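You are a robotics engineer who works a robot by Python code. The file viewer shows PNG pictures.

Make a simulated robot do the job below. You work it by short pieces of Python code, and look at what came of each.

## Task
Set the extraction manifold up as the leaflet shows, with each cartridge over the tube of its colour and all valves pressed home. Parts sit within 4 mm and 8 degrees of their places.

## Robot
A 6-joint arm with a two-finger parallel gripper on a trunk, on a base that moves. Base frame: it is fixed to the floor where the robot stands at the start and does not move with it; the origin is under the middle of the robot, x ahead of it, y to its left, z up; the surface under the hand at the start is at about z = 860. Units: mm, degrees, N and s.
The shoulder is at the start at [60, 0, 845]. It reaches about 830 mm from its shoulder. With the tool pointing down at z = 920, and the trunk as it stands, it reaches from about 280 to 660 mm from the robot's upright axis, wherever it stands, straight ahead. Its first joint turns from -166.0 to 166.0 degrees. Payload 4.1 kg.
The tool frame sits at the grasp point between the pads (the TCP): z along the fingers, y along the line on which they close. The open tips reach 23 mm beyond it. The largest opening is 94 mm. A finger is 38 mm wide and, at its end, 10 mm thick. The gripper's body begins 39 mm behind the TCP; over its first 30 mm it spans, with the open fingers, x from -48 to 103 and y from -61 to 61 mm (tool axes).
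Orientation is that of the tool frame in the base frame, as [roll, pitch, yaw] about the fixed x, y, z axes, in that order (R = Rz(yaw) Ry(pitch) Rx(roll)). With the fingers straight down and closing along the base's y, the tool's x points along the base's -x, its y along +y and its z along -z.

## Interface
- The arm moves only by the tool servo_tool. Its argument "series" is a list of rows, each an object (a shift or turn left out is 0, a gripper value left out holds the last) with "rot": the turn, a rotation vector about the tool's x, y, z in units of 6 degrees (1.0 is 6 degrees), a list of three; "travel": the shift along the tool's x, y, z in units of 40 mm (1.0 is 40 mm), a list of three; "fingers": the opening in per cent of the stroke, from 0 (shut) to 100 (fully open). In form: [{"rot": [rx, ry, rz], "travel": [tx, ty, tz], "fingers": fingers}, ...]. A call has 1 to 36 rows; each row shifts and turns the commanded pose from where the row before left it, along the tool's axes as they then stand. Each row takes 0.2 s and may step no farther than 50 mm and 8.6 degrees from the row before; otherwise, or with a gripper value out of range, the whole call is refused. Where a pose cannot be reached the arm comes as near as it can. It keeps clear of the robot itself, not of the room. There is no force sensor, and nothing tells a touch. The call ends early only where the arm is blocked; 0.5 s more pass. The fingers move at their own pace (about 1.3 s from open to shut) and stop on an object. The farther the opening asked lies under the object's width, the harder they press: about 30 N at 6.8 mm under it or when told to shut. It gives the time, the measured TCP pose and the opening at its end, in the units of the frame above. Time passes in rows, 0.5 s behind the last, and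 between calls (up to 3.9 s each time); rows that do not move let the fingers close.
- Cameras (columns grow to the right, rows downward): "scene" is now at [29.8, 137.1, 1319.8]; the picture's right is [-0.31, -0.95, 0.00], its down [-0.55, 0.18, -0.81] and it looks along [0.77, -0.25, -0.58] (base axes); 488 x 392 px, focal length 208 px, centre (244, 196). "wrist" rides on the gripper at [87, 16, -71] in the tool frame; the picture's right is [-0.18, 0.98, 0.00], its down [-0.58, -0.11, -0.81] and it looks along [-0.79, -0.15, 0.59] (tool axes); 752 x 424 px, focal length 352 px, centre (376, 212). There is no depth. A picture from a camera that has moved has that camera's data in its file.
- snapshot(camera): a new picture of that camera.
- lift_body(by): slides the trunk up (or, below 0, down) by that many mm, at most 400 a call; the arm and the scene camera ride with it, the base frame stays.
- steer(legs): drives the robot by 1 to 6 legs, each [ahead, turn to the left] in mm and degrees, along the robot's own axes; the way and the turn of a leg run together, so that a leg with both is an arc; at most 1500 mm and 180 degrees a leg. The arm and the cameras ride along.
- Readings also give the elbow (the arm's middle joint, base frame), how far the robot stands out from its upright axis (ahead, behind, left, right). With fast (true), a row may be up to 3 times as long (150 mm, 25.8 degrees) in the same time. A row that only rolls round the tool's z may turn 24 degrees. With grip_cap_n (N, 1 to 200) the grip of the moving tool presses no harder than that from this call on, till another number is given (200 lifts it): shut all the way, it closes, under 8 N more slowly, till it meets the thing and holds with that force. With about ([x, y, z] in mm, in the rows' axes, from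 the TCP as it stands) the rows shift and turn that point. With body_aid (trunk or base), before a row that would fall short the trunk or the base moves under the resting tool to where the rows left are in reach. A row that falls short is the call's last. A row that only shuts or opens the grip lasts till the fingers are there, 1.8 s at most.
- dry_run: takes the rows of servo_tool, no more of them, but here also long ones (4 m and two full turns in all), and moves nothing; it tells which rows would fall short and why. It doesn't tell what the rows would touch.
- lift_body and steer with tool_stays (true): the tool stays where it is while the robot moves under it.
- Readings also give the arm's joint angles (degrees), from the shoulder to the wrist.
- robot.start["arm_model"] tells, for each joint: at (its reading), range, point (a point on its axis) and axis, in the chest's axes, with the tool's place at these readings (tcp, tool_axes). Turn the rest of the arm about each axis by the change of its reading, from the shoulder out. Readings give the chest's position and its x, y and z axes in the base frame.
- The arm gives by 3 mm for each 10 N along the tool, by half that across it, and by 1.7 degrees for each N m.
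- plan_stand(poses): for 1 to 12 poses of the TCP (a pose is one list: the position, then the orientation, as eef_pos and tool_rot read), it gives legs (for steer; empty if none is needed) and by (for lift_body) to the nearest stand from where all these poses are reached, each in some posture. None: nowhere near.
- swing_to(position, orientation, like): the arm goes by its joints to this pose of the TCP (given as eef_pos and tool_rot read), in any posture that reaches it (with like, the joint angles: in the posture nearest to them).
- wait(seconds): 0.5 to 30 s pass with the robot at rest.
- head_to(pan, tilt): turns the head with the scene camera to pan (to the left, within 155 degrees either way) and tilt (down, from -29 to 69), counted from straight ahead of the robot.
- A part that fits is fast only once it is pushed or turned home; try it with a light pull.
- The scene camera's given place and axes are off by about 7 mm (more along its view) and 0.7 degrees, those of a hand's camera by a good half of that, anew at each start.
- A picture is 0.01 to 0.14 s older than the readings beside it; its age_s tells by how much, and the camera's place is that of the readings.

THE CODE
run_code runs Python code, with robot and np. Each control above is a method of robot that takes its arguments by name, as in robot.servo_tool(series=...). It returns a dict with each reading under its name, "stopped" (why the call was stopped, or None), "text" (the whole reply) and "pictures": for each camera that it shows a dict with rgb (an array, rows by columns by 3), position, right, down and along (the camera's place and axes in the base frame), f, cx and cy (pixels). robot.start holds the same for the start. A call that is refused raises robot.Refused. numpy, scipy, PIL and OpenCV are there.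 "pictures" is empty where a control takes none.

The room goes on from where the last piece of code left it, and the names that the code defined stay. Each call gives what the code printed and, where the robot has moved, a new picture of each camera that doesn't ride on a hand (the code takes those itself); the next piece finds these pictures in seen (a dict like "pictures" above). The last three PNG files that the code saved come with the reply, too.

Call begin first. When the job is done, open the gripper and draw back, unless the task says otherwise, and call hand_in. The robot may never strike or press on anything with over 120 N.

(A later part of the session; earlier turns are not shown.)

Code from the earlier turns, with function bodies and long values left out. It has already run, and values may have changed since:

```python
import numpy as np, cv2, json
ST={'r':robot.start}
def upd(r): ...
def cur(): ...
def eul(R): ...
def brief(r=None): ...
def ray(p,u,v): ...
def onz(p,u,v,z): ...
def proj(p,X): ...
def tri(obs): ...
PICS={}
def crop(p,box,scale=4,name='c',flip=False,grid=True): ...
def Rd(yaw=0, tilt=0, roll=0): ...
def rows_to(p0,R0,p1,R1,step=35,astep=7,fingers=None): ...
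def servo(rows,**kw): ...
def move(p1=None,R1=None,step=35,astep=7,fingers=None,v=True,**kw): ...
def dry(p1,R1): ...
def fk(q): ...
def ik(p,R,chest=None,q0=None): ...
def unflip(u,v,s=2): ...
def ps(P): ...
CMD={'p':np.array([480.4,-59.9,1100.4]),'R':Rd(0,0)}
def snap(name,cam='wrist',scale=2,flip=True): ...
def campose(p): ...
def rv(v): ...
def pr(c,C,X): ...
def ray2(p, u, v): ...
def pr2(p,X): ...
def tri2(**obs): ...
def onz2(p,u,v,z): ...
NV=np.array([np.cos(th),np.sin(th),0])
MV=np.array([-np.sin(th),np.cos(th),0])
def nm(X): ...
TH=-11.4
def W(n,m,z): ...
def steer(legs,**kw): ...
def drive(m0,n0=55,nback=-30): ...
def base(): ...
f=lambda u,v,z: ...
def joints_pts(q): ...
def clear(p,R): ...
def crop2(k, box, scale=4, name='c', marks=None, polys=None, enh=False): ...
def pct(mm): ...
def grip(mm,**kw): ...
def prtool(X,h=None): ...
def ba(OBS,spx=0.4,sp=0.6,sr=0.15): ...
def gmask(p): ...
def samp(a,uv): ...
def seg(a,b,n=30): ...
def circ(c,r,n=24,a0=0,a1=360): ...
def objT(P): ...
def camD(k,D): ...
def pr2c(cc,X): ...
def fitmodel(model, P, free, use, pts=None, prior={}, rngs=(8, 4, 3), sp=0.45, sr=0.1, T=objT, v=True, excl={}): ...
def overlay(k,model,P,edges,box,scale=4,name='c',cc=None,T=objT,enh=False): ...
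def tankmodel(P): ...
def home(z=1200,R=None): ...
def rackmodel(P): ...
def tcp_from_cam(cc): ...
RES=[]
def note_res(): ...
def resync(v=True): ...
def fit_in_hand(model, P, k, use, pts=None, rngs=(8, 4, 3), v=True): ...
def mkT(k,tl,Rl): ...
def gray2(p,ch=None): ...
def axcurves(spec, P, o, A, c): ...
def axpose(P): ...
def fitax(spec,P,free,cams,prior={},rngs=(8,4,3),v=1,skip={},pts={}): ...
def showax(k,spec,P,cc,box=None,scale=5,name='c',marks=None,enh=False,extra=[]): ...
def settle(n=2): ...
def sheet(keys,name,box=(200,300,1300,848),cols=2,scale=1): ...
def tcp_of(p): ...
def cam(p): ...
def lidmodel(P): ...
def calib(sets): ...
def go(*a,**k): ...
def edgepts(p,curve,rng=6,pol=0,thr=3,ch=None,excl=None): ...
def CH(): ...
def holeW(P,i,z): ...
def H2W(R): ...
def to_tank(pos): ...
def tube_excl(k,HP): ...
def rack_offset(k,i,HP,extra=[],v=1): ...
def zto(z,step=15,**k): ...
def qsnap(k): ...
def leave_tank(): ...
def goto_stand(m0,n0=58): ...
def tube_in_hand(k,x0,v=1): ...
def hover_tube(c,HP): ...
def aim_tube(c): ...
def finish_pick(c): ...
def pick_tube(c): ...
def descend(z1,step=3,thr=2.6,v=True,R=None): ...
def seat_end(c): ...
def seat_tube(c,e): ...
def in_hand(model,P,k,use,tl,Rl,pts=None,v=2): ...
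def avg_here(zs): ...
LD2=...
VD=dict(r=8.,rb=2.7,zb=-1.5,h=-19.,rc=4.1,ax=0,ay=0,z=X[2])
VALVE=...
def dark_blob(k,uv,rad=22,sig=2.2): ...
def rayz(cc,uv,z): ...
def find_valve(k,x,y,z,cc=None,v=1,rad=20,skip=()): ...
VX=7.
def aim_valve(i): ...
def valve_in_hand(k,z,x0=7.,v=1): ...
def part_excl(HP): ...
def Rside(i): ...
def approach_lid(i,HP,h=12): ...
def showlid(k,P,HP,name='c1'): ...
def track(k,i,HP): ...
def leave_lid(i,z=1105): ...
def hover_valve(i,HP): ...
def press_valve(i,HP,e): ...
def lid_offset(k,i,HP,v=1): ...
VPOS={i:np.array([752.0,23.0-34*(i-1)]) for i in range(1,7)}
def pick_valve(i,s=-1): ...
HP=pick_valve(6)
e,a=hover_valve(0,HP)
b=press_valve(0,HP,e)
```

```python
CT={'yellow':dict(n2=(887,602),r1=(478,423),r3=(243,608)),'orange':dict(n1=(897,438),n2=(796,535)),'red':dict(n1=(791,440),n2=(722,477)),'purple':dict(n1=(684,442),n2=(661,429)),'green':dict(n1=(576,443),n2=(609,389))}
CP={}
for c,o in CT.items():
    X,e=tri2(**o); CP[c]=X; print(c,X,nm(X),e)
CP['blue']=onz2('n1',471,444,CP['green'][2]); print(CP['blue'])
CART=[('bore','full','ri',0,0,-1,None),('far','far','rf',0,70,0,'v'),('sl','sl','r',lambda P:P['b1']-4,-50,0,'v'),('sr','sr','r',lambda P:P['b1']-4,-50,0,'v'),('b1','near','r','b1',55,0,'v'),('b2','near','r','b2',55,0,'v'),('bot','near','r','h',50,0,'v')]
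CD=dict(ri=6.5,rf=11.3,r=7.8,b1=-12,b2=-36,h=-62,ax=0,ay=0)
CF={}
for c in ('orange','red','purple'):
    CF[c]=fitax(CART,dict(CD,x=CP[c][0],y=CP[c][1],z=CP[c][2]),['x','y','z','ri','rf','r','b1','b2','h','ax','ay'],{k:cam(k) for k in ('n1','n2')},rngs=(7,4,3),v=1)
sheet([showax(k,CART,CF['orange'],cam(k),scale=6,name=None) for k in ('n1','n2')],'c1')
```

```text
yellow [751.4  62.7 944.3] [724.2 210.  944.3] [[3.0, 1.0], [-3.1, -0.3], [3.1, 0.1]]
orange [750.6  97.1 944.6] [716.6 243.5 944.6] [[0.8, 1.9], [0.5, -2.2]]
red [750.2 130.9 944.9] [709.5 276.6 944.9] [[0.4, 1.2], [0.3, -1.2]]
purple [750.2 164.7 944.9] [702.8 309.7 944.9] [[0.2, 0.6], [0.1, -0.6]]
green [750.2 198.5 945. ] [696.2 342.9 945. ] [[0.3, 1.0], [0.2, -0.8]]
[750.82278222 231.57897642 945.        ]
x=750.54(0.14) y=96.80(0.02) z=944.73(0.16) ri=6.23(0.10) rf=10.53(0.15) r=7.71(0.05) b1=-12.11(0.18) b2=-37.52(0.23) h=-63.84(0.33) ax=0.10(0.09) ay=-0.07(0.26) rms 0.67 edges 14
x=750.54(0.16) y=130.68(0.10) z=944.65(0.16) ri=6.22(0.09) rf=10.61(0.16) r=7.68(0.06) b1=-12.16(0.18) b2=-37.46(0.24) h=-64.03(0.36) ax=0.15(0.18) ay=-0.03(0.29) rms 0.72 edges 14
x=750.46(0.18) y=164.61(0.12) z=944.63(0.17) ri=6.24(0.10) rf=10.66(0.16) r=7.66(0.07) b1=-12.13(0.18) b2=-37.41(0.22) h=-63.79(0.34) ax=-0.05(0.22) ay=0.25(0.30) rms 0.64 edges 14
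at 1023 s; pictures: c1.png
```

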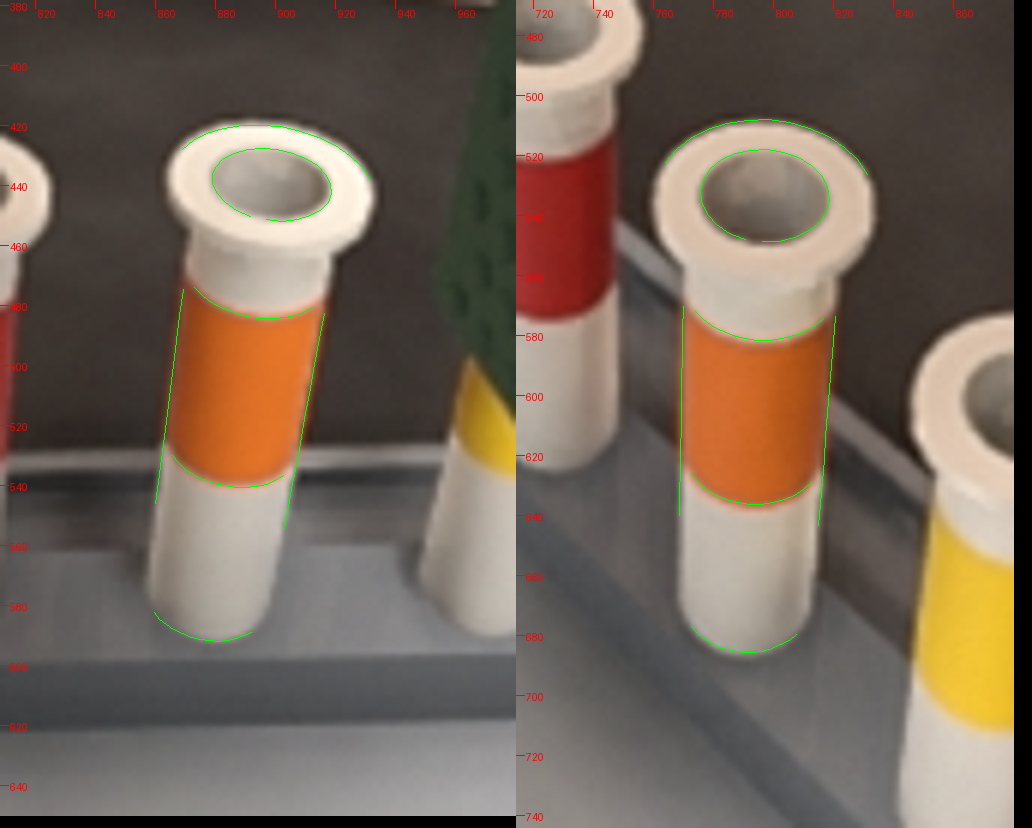

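```python
CD.update(ri=6.23,rf=10.6,r=7.68,b1=-12.15,b2=-37.45,h=-63.9,z=944.7)
CY={c:63.0+33.9*i for i,c in enumerate(['yellow','orange','red','purple','green','blue'])}
def aim_cart(c,k='n3'):
    qsnap(k); P=fitax(CART,dict(CD,x=750.7,y=CY[c]),['x','y'],{k:cam(k)},rngs=(14,6,3),v=0)
    P=fitax(CART,P,['x','y','z','ax','ay'],{k:cam(k)},prior=dict(z=.3,ax=.5,ay=.5),rngs=(4,3),v=1); t,R=tcp_of(PICS[k])
    d=np.array([P['x'],P['y'],0])-t; d[2]=0; print('aim',d.round(1),'tcp-cmd',(t-CMD['p']).round(1)); assert np.linalg.norm(d)<5 and P['nob']>=5 and P['rms']<1.6
    return d,P
def cart_in_hand(k,P0,v=1,rngs=(8,4,3)):
    PICS[k]['nomask']=True
    spec=[('bore','full','ri',0,0,-1,None),('far','far','rf',0,40,0,'v'),('sl','sl','r',-50,-61,0,'v'),('sr','sr','r',-30,-61,0,'v'),('b1','near','r','b1',50,0,'v'),('b2','near','r','b2',55,0,'v'),('bot','near','r','h',60,0,'v')]
    P=fitax(spec,P0,['x','y','z','ax','ay'],{k:CH()},prior=dict(z=.3,y=0.2),rngs=rngs,v=v); PICS[k]['nomask']=False
    o,A=axpose(P); P['end']=o+A@[0,0,P['h']]; P['tip']=o+A@[0,0,P['h']-TIPL]; P['prof']=[(11.5,.5),(11.5,-3),(8.5,-3),(8.5,P['h']-.5),(3,P['h']-TIPL)]; P['spec']=spec
    return P
TIPL=10.
def pick_cart(c,s,cap=15):
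    RV=Rd(0.2+90*s,0); pos=np.array([750.7,CY[c],978.]); q,er=ik(pos-[0,0,38],RV); print(q,er); assert er<.5 and q[2]>22
    go([670,CY[c],1070],Rd(40*s,0),fingers=pct(34),v=False); go(pos+[-15,0,50],RV,v=False); RES.clear()
    go(pos+[-4,0,25],RV,v=False); go(pos+[-2,0,14],RV,v=False); go(pos+[-1,0,7],RV,v=False); resync(); go(pos,RV,pad=1,v=False)
    d,P=aim_cart(c); go(CMD['p']+d,pad=1,v=False)
    RES.clear(); zto(955,8); zto(946,5); zto(941,3,pad=1); zs=[r[2]+941 for r in RES[:2]]
    for it in range(2):
        d,P=aim_cart(c,'n4'); zs+=[tcp_of(PICS['n4'])[0][2]]*2
        if abs(d[0])<0.5 or it: break
        go(CMD['p']+[d[0],0,0],pad=1,v=False)
    grip(0,grip_cap_n=cap); qsnap('n5'); zs+=[tcp_of(PICS['n5'])[0][2]]*2; print(np.round(zs,1))
    P0=dict(CD,x=d[1]*s,y=0,z=944.7-np.mean(zs))
    HP=cart_in_hand('n5',P0); assert 13<ST['r']['grip_width']<23
    zto(960,4,pad=1); zto(1035,15,pad=1); go([720,CY[c],1040],pad=1,v=False); qsnap('n6')
    HP=cart_in_hand('n6',HP); print('tip',HP['tip'].round(1))
    return HP
HP=pick_cart('yellow',1)
sheet([crop2('n5',(640,380,860,780),5,None),showax('n6',HP['spec'],HP,CH(),(640,380,860,780),5,None,marks=[pr2c(CH(),HP['tip'])]),crop2('n6',(640,380,860,780),5,None)],'c1',cols=3)
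```

```text
[   5.3   64.3   56.2    0.    59.5 -107. ] 0.0
resync 3 [-0.24  0.94 -0.33 -0.06  0.03  0.03]
x=751.21(0.07) y=62.98(0.19) z=944.79(0.23) ax=0.05(0.12) ay=-0.06(0.11) rms 0.44 edges 7
aim [0.9 0.9 0. ] tcp-cmd [-0.4 -0.9 -0.2]
x=751.72(0.07) y=64.86(0.23) z=944.01(0.19) ax=-0.10(0.14) ay=0.12(0.11) rms 0.77 edges 7
aim [-0.2  0.3  0. ] tcp-cmd [ 0.3  0.7 -1.2]
grip 19.9 [751.5, 64.3, 939.2]
[940.7 940.9 939.8 939.8 939.5 939.5]
x=0.46(0.22) y=0.05(0.08) z=4.33(0.18) ax=0.18(0.10) ay=0.16(0.15) rms 0.86 edges 7
x=0.55(0.00) y=0.04(0.09) z=4.21(0.05) ax=0.47(0.11) ay=0.21(0.09) rms 0.90 edges 7
tip [  0.3   0.6 -69.7]
at 1036 s; pictures: scene, c1.png
```

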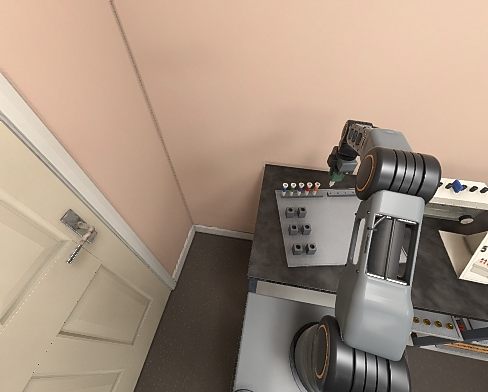

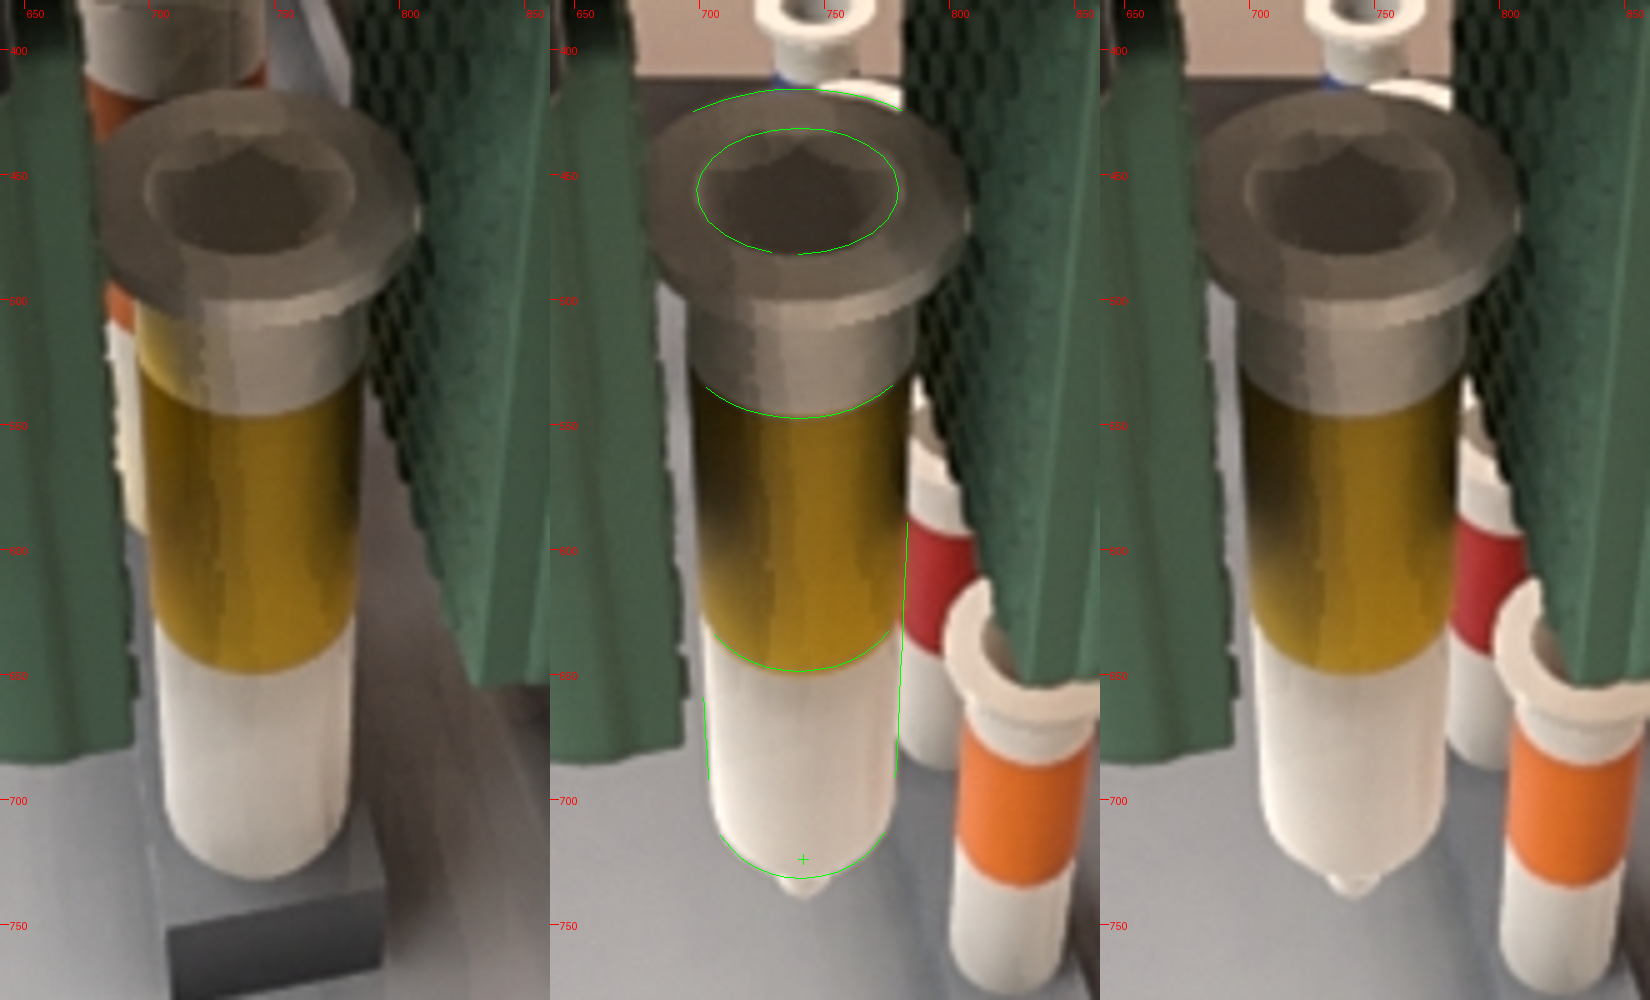

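```python
PICS['n6']['nomask']=True
Q=fitax([('tip','near',2.0,'L',50,0,'v')],dict(HP,L=-76.5),['L'],{'n6':CH()},rngs=(5,3)); PICS['n6']['nomask']=False
TIPL=CD['h']-Q['L']; print(TIPL)
_edgepts=edgepts; EXCL={'m':None}
def edgepts(p,curve,rng=6,pol=0,thr=3,ch=None,excl=None): return _edgepts(p,curve,rng,pol,thr,ch,excl if excl is not None else EXCL['m'])
ZV=1015.9
VALVE2=VALVE+[('chamn','near','rc',0,70,-1,None)]
def cart_offset(k,i,HP,rng=(9,4,2.5),X=None,v=1):
    if X is None: X=holeW(LD2,i,0)
    EXCL['m']=part_excl(HP)
    try: P=fitax(VALVE2,dict(VD,x=X[0],y=X[1],z=ZV),['x','y'],{k:cam(k)},rngs=rng,v=v)
    finally: EXCL['m']=None
    t,R=tcp_of(PICS[k]); e=np.array([P['x'],P['y'],ZV])-(t+H2W(R)@HP['tip']); print('socket - tip (n,m,z)',nm(e),' tcp-cmd',nm(t-CMD['p']),'valve at',nm(np.array([P['x'],P['y'],0]))); return e,P
def approach_cart(i,HP,h=14):
    R=Rside(i); pos=holeW(LD2,i,ZV+h)-H2W(R)@HP['tip']; up=pos.copy(); up[2]=1114; cl=clear(up,R); print(cl,pos[2]); assert cl['ikerr']<.5 and cl['q'][2]>25
    m=pos@MV
    go(W(500,min(m,-200),1235),Rd(TH,0),v=False)
    go(W(640,m,1225),R,v=False); go(W(690,m,1170),R,v=False); go(W(703,m,1122),R,v=False); RES.clear()
    go(up-NV*14,R,step=15,v=False); go(up-NV*5,R,step=10,v=False); resync(); go(up,R,step=10,v=False); go(pos,R,step=5,pad=1,v=False)
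def leave_cart(i):
    R=CMD['R']; m=CMD['p']@MV
    zto(1114,10); go(W(700,m,1130),R,v=False); go(W(680,m,1180),R,v=False); go(W(630,m,1225),R,v=False); go(W(480,min(m,-200),1235),Rd(TH,0),v=False)
def showcart(k,P,HP,name=None): return showax(k,VALVE2,P,cam(k),(640,560,860,848),5,name,marks=[pr2c(CH(),HP['tip'])],enh=(5,230))
HP=cart_in_hand('n6',HP,v=0)
go([640,63,1110],Rd(30,0),v=False)
goto_stand(-230); approach_cart(2,HP); qsnap('o1'); H=cart_in_hand('o1',HP,v=2); print(HP['tip'].round(1),H['tip'].round(1))
e,P=cart_offset('o1',2,H,v=2); sheet([showcart('o1',P,H),showax('o1',H['spec'],H,CH(),(640,380,860,780),4,None)],'c1')
```

```text
L=-76.42(0.13) rms 0.11 edges 1
12.521108558623048
steer [[-91.1, 0.0], [0.0, 90.1], [-498.1, 0.0], [0.0, -90.0]] -> [ -14.6 -229.7   -7.6] t 1051.7 stop None
steer [[0.0, -3.8]] -> [ -14.7 -229.6  -11.5] t 1052.5 stop None
steer [[72.7, 0.0]] -> [  57.3 -230.7  -11.4] t 1053.6 stop None
{'q': [-0.4, 55.7, 42.2, 0.0, 82.3, 90.7], 'ikerr': np.float64(0.0), 'fore': np.float64(186.0), 'hand': np.float64(149.0)} 1102.1456563637819
resync 2 [ 1.39 -1.44 -0.57  0.09 -0.02  0.19]
x=0.55(0.10) y=-0.03(0.07) z=4.30(0.10) ax=0.56(0.09) ay=0.30(0.08) rms 0.88 edges 7
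o1.bore n18 -1.0/1.7; o1.far n13 0.4/0.5; o1.sl n10 -0.3/0.2; o1.sr n10 0.4/0.6; o1.b1 n13 -0.4/0.2; o1.b2 n13 1.1/0.2; o1.bot n11 -0.4/0.4
[  0.3   0.7 -72.2] [  0.1   0.7 -72.1]
x=676.23(0.04) y=-367.01(0.05) rms 0.96 edges 7
o1.bore n17 0.1/0.9; o1.sl n7 0.1/0.9; o1.sr n10 0.3/0.4; o1.far n3 1.5/0.1; o1.cham n9 0.2/0.3; o1.edge n10 0.4/0.2; o1.chamn n11 0.3/0.7
socket - tip (n,m,z) [ -0.7  -0.9 -12.7]  tcp-cmd [ 1.5  0.9 -1.4] valve at [ 735.4 -226.1    0. ]
at 1062 s; pictures: scene, c1.png
```

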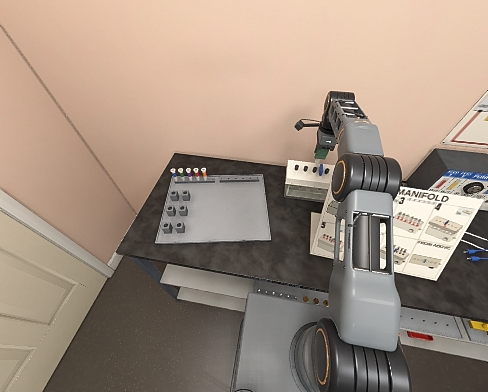

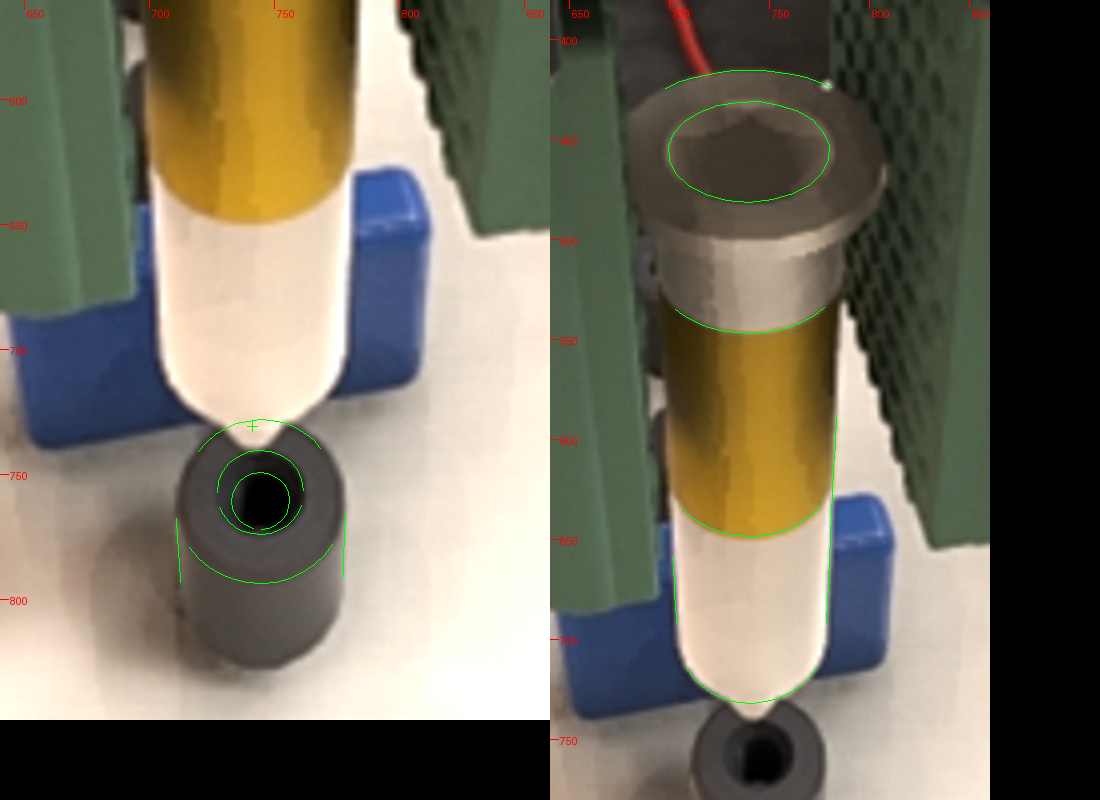

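```python
snap('o2'); H=cart_in_hand('o2',H); e,P=cart_offset('o2',2,H); showcart('o2',P,H,'c'); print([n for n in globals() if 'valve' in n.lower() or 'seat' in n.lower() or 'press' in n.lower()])
```

```text
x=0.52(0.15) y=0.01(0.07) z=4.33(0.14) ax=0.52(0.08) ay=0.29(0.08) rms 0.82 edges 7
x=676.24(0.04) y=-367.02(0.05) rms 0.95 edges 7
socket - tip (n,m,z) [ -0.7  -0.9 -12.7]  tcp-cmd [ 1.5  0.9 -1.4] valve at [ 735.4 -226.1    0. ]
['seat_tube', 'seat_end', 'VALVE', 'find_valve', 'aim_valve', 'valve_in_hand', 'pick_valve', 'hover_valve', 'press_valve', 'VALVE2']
at 1062 s; pictures: o2.png, c.png
```

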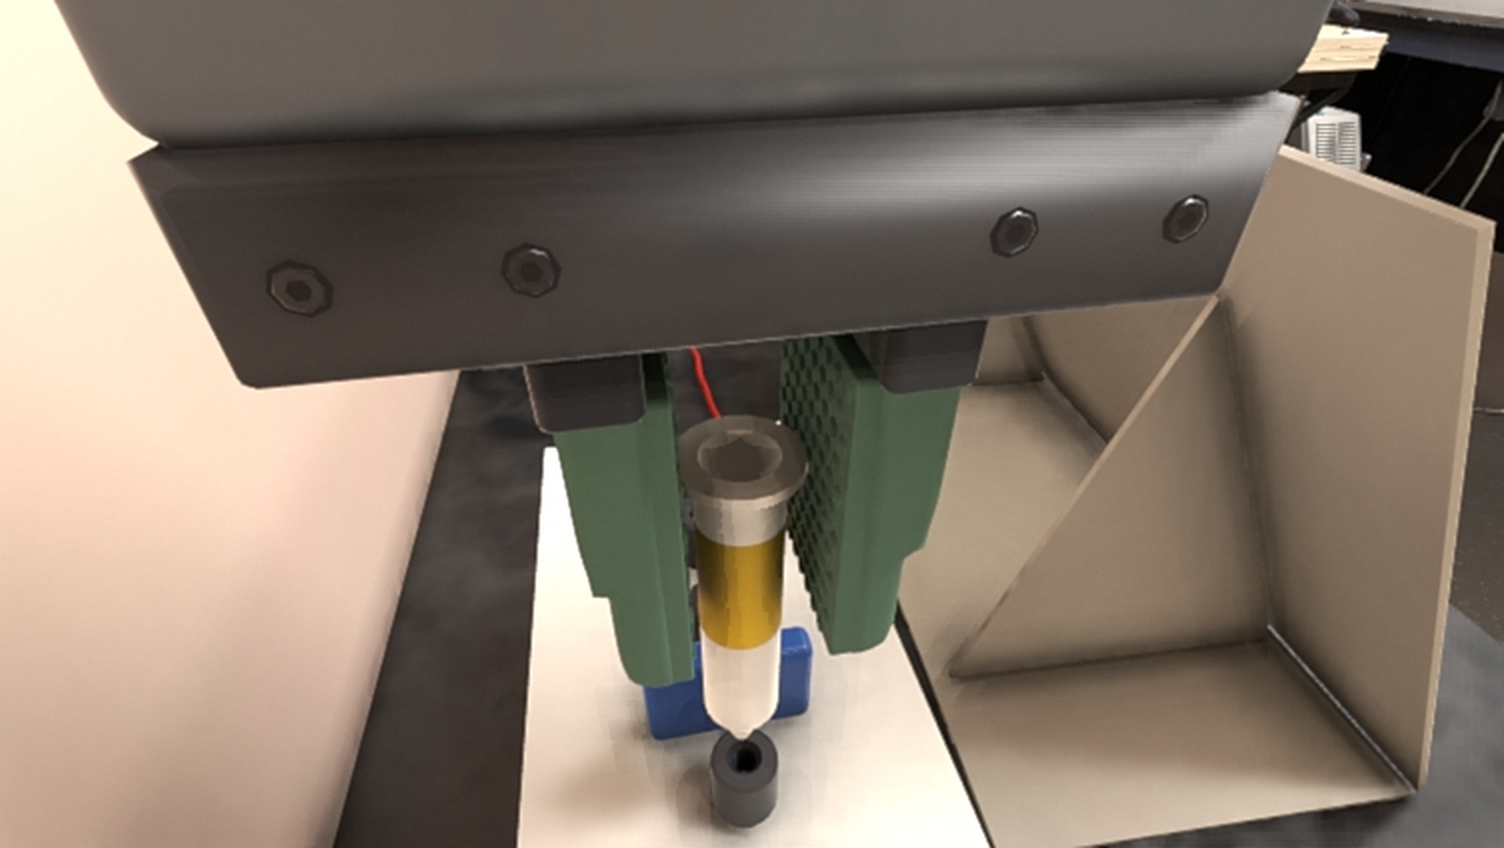

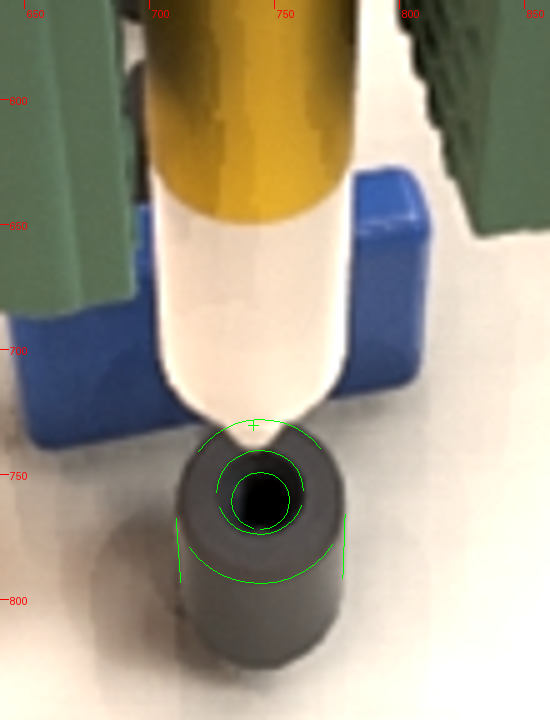

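```python
go(CMD['p']+[e[0],e[1],0],pad=1,v=False)
zto(CMD['p'][2]-7,4,pad=1)
qsnap('o3'); H=cart_in_hand('o3',H); e,P=cart_offset('o3',2,H,X=[P['x'],P['y']]); print(track('o3',2,H)); showcart('o3',P,H,'c')
```

```text
x=0.69(0.08) y=0.03(0.08) z=4.08(0.11) ax=0.48(0.09) ay=0.31(0.05) rms 0.83 edges 7
x=675.99(0.04) y=-367.67(0.05) rms 0.81 edges 6
socket - tip (n,m,z) [ 0.8 -0.  -6.5]  tcp-cmd [ 0.6  0.5 -0.4] valve at [ 735.3 -226.8    0. ]
[  0.8   0.3 -27.9]
at 1064 s; pictures: scene, c.png
```

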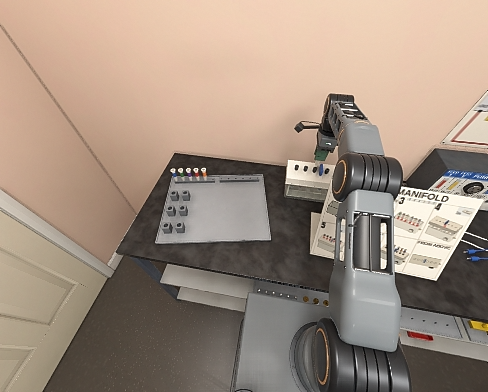

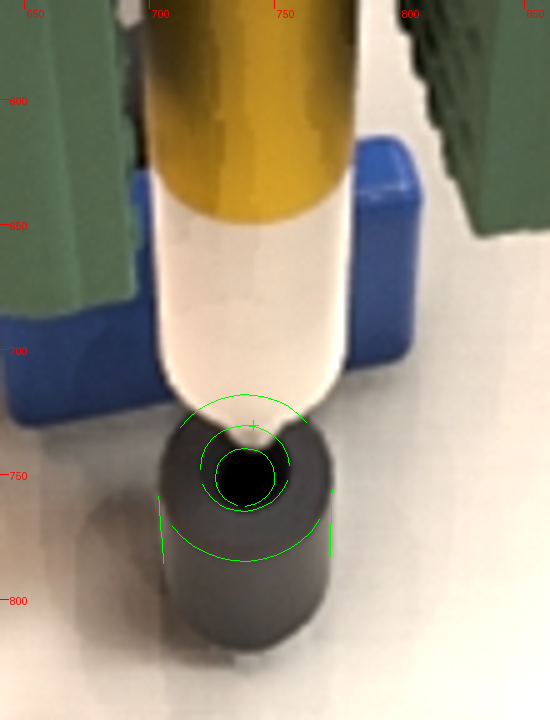

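```python
go(CMD['p']+[e[0]*.8,e[1]*.8,-3],step=3,pad=1,v=False)
qsnap('o3'); H=cart_in_hand('o3',H,v=0); e,P=cart_offset('o3',2,H,X=[P['x'],P['y']]); print(track('o3',2,H))
ims=[showcart('o3',P,H,None)]
if np.hypot(e[0],e[1])>0.6:
    go(CMD['p']+[e[0]*.8,e[1]*.8,0],step=3,pad=1,v=False)
    qsnap('o3'); e,P=cart_offset('o3',2,H,X=[P['x'],P['y']]); print(track('o3',2,H))
zt=CMD['p'][2]+e[2]; print('zt',zt)
for dz in (0,2,4,6):
    zto(zt-dz,2); qsnap('p3'); Hh=cart_in_hand('p3',H,v=0); d=track('p3',2,Hh); print(dz,d,'depth %.1f'%(d[2]+21.8),'tip',Hh['tip'].round(1),'tcp-cmd',nm(tcp_of(PICS['p3'])[0]-CMD['p']))
    if dz in (2,6): ims.append(crop2('p3',(640,560,860,848),5,None))
    if dz-(d[2]+21.8)>2.8: print('lag'); break
sheet(ims,'c',cols=3)
```

```text
x=675.25(0.05) y=-367.48(0.05) rms 0.97 edges 5
socket - tip (n,m,z) [ 0.2 -0.6 -3.8]  tcp-cmd [-0.1  1.1  0. ] valve at [ 734.6 -226.8    0. ]
[  0.2  -0.3 -24.8]
x=675.54(0.04) y=-367.18(0.05) rms 0.81 edges 6
socket - tip (n,m,z) [-0.1  1.1 -2.4]  tcp-cmd [ 0.2  0.3 -1.4] valve at [ 734.8 -226.4    0. ]
[ -0.1   1.  -24.8]
zt 1089.7512164019709
0 [ -0.2   1.5 -22.2] depth -0.4 tip [  0.4   0.7 -72.7] tcp-cmd [ 1.5 -0.2 -0.4]
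2 [ -0.1   0.4 -20. ] depth 1.8 tip [  0.3   0.7 -72.5] tcp-cmd [ 1.4  0.9 -0.7]
4 [ -0.    0.7 -18.9] depth 2.9 tip [  0.3   0.7 -72.6] tcp-cmd [0.5 0.6 0.2]
6 [  0.2   1.4 -16.8] depth 5.0 tip [ -0.8   0.6 -72.5] tcp-cmd [-0.  -0.8 -0.3]
at 1067 s; pictures: scene, c.png
```

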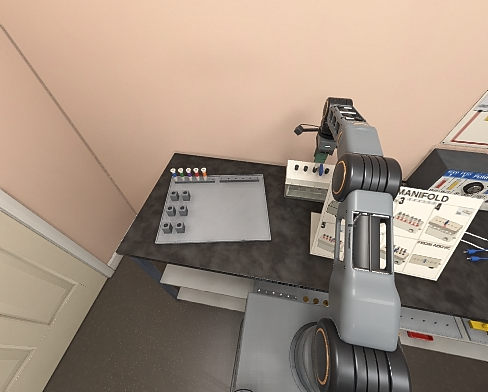

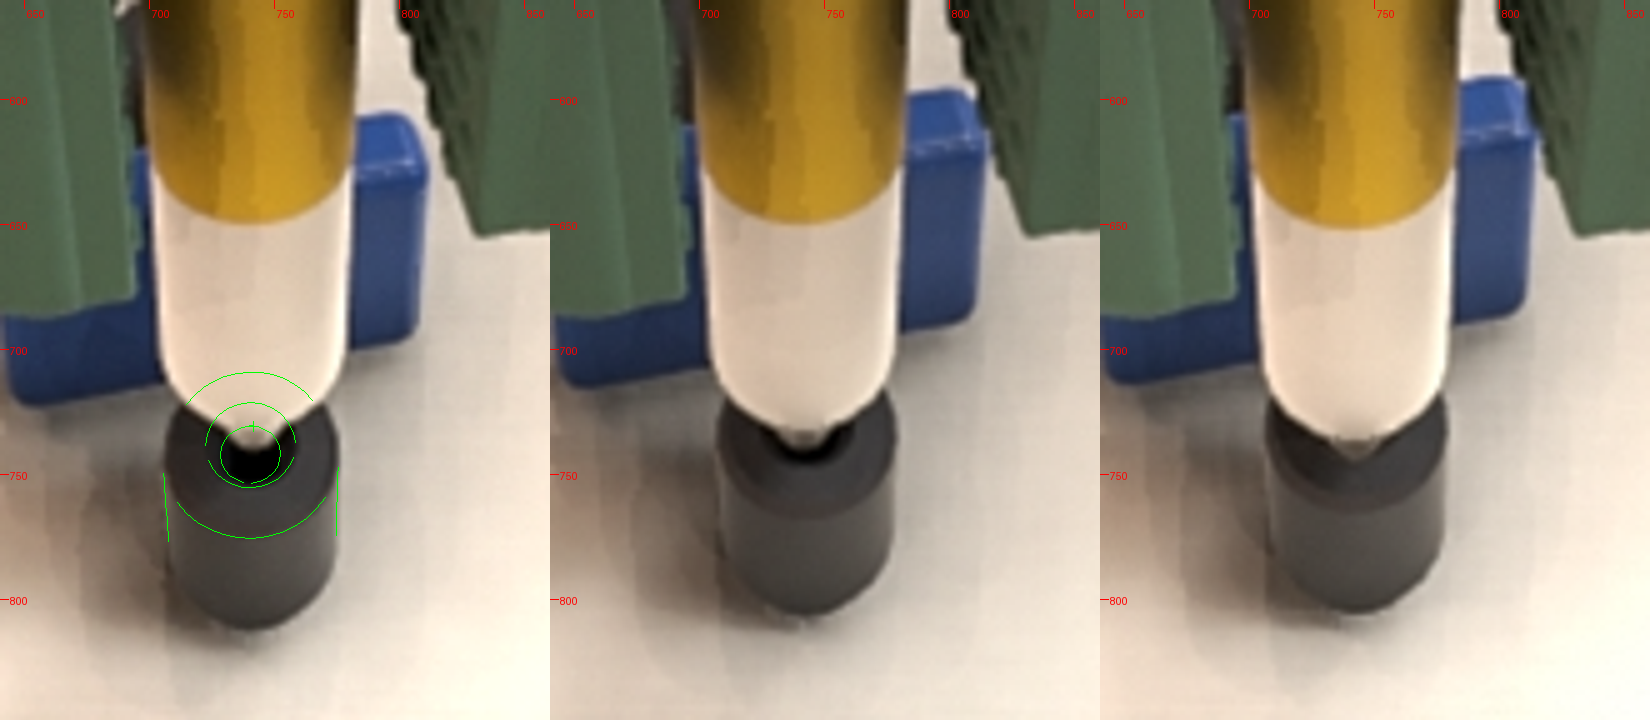

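```python
go(CMD['p']-MV*0.9,step=2,pad=1,v=False)
ims=[]
def cstep(i,H,zt,dz,k='p3'):
    zto(zt-dz,2); qsnap(k); Hh=cart_in_hand(k,H,v=0); d=track(k,i,Hh); dep=d[2]+21.8
    print(dz,d,'depth %.1f'%dep,'tip',Hh['tip'].round(1),'z %.1f ax %.1f ay %.1f rms %.1f'%(Hh['z'],Hh['ax'],Hh['ay'],Hh['rms']),'tcp-cmd',nm(tcp_of(PICS[k])[0]-CMD['p']))
    return dep,Hh
for dz in (7,9,11,13,15):
    dep,Hh=cstep(2,H,zt,dz)
    ims.append(crop2('p3',(640,400,860,848),3,None))
    if dz-dep>3.5: print('lag'); break
sheet(ims,'c',cols=5)
```

```text
7 [  0.1   0.7 -15.2] depth 6.6 tip [ -0.9   0.7 -72.5] z 3.8 ax 0.6 ay 1.4 rms 0.8 tcp-cmd [ 0.3  0.8 -0.7]
9 [ -0.1   0.5 -13.1] depth 8.7 tip [ -0.9   0.7 -72.5] z 3.9 ax 0.5 ay 1.4 rms 0.7 tcp-cmd [ 0.2  1.  -1. ]
11 [ -0.2   0.5 -11.9] depth 9.9 tip [ -0.9   0.7 -72.5] z 3.9 ax 0.6 ay 1.4 rms 0.7 tcp-cmd [0.1 1.  0.1]
13 [ -0.1   0.3 -10.2] depth 11.6 tip [ -0.8   0.6 -72.5] z 3.9 ax 0.5 ay 1.3 rms 0.7 tcp-cmd [-0.2  1.3  0.5]
15 [  0.    0.5 -10. ] depth 11.8 tip [ -1.    0.6 -72.5] z 3.9 ax 0.5 ay 1.5 rms 0.7 tcp-cmd [-0.4  0.8  2.4]
at 1070 s; pictures: scene, c.png
```

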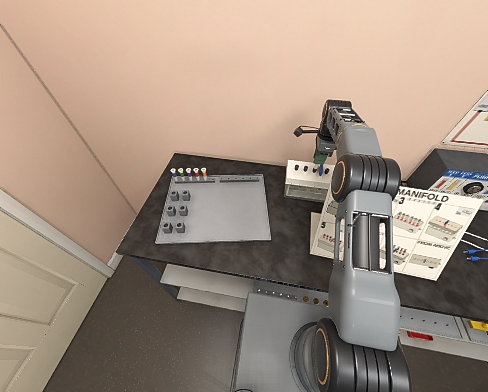

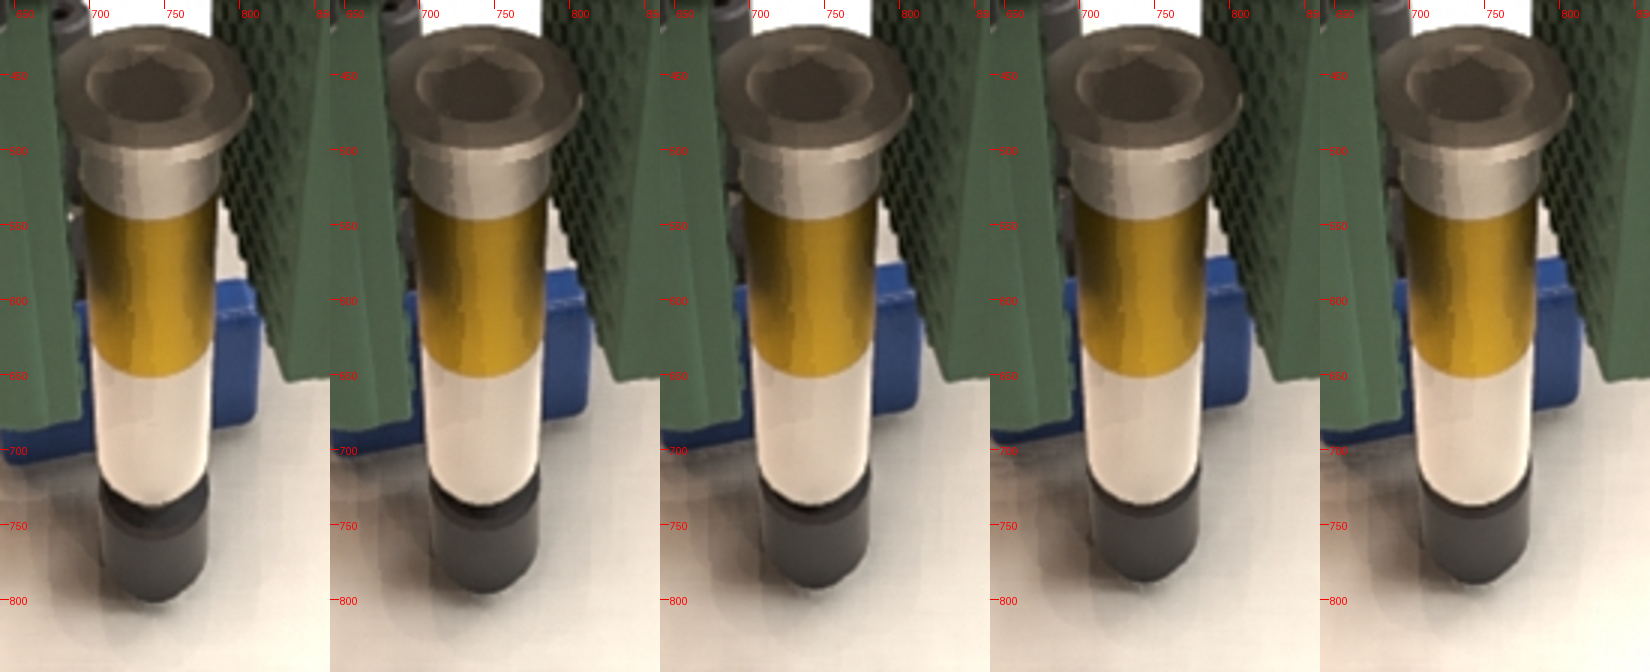

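```python
ims=[crop2('p3',(680,680,810,810),6,None,enh=(5,230))]
for dz in (16.5,18,19.5):
    dep,Hh=cstep(2,H,zt,dz)
    ims.append(crop2('p3',(680,680,810,810),6,None,enh=(5,230)))
    if Hh['z']>H['z']+2: print('slip'); break
sheet(ims,'c',cols=4)
```

```text
16.5 [  0.    0.5 -10. ] depth 11.8 tip [ -1.1   0.6 -72.5] z 3.9 ax 0.5 ay 1.6 rms 0.7 tcp-cmd [-0.4  0.8  3.9]
18 [  0.1   1.2 -10. ] depth 11.8 tip [ -1.1   0.5 -72.5] z 3.8 ax 0.5 ay 1.6 rms 0.7 tcp-cmd [-0.1  0.1  5.2]
19.5 [  0.2   1.3 -10.2] depth 11.6 tip [ -1.1   0.5 -72.5] z 3.9 ax 0.4 ay 1.5 rms 0.7 tcp-cmd [-0.1  0.1  6.7]
at 1071 s; pictures: scene, c.png
```

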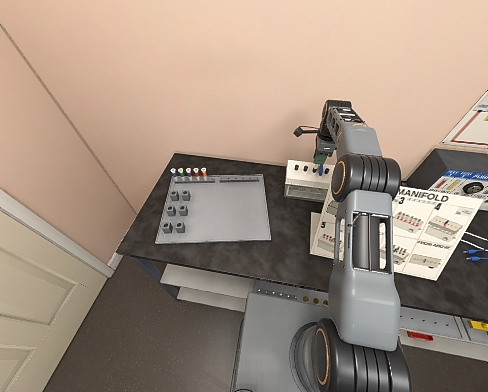

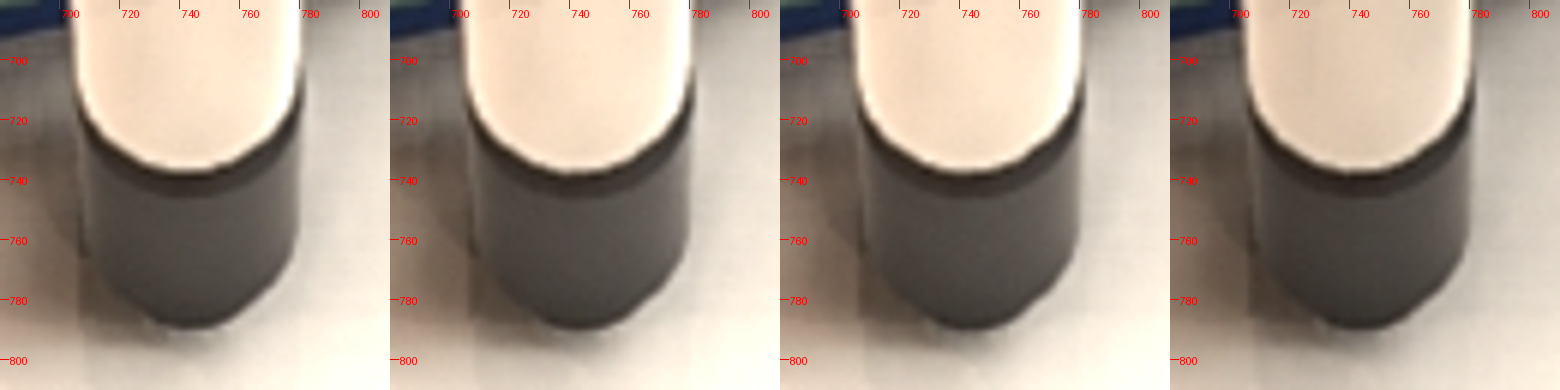

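```python
zto(zt-13.5,3); qsnap('p3'); Hh=cart_in_hand('p3',H,v=1)
t,R=tcp_of(PICS['p3']); end=t+H2W(R)@Hh['end']; print('end',nm(end),'tcp-cmd',nm(t-CMD['p']))
print(VALVE2)
spec=[s for s in VALVE2]
# overlay rims for several gaps
o,A=axpose(Hh); cc=CH(); a=np.linspace(0,2*np.pi,60); pl=[]
for g,r_,col in ((0,7.68,0),(1,7.85,1),(3,7.85,2),(22.8,7.85,1),(24.8,7.85,2)):
    X=np.array([o+A@[r_*np.cos(u),r_*np.sin(u),Hh['h']-g] for u in a]); pl.append((pr2c(cc,X),col))
i1=crop2('p3',(680,660,810,810),10,None,polys=pl,enh=(5,200)); i2=crop2('p3',(680,660,810,810),10,None,enh=(5,140))
sheet([i1,i2],'c')
print([k for k in PICS.keys()])
```

```text
x=0.92(0.11) y=-0.03(0.06) z=3.97(0.10) ax=0.37(0.08) ay=1.59(0.09) rms 0.71 edges 7
end [ 734.5 -228.  1017.1] tcp-cmd [ 0.  -0.   0.7]
[('bore', 'full', 'rb', 'zb', 0, -1, None), ('sl', 'sl', 'r', -3, -15, 0, 'v'), ('sr', 'sr', 'r', -3, -15, 0, 'v'), ('far', 'far', <function <lambda> at 0x7f218335fba0>, 0, 55, 0, 'v'), ('cham', 'far', 'rc', 0, 90, 0, 'v'), ('edge', 'near', 'r', -1.0, 55, 0, 'v'), ('chamn', 'near', 'rc', 0, 70, -1, None)]
['s1', 'l1', 'l2', 'l3', 'l4', 'l5', 'a1', 'a2', 's2', 's3', 'b1', 'b2', 'b3', 'b4', 'u1', 'u2', 'u3', 't1', 't2', 's4', 't3', 't4', 's5', 't5', 't5b', 't6', 's6', 't7', 't8', 't9', 't10', 't11', 't12', 't13', 't14', 'r1', 'r2', 'r3', 'r4', 'r5', 'r6', 'r7', 'r8', 'r9', 'r10', 'k1', 'k2', 'e1', 'e2', 'e3', 'cal0', 'cal1', 'cal2', 'cal3', 'cal4', 'cal5', 'cal6', 'cal7', 'g1', 'g2', 'g3', 'h1', 'h2', 'h3', 'h4', 'k3', 'k4', 'd1', 'd2', 'd3', 'tmp', 'd4', 'd5', 'd6', 'v1', 'v2', 'v3', 'v4', 'v5', 'v6', 'v7', 'p1', 'p2', 'p3', 'p4', 'q1', 'q2', 'n1', 'n2', 'n3', 'n4', 'n5', 'n6', 'o1', 'o2', 'o3']
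at 1072 s; pictures: scene, c.png
```

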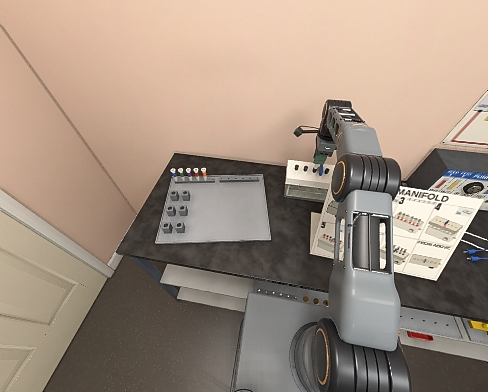

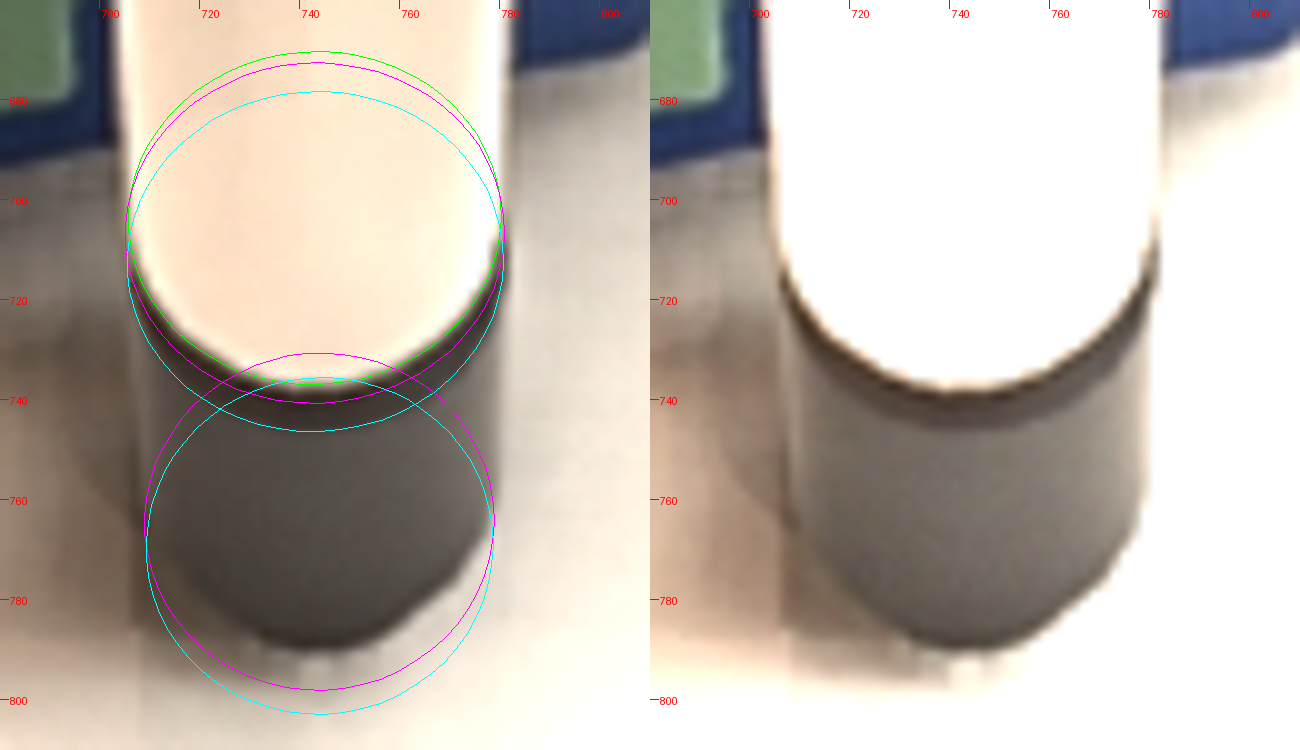

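```python
zto(zt-12.8,3); grip(32); qsnap('p4'); zto(1114,10,pad=1); snap('p5')
Pc=fitax(CART,dict(CD,x=holeW(LD2,2,0)[0],y=holeW(LD2,2,0)[1],z=1081),['x','y','z','ax','ay'],{'p5':cam('p5')},prior=dict(z=1),rngs=(10,5,3)); print(nm(np.array([Pc['x'],Pc['y'],Pc['z']])))
sheet([crop2('p4',(600,380,900,848),3,None),showax('p5',CART,Pc,cam('p5'),(600,380,900,848),3,None)],'c')
```

```text
grip 31.9 [674.3, -368.6, 1077.2]
x=675.59(0.11) y=-368.07(0.26) z=1081.28(0.35) ax=0.24(0.14) ay=-0.25(0.12) rms 0.52 edges 7
[ 735.  -227.3 1081.3]
at 1075 s; pictures: scene, p5.png, c.png
```

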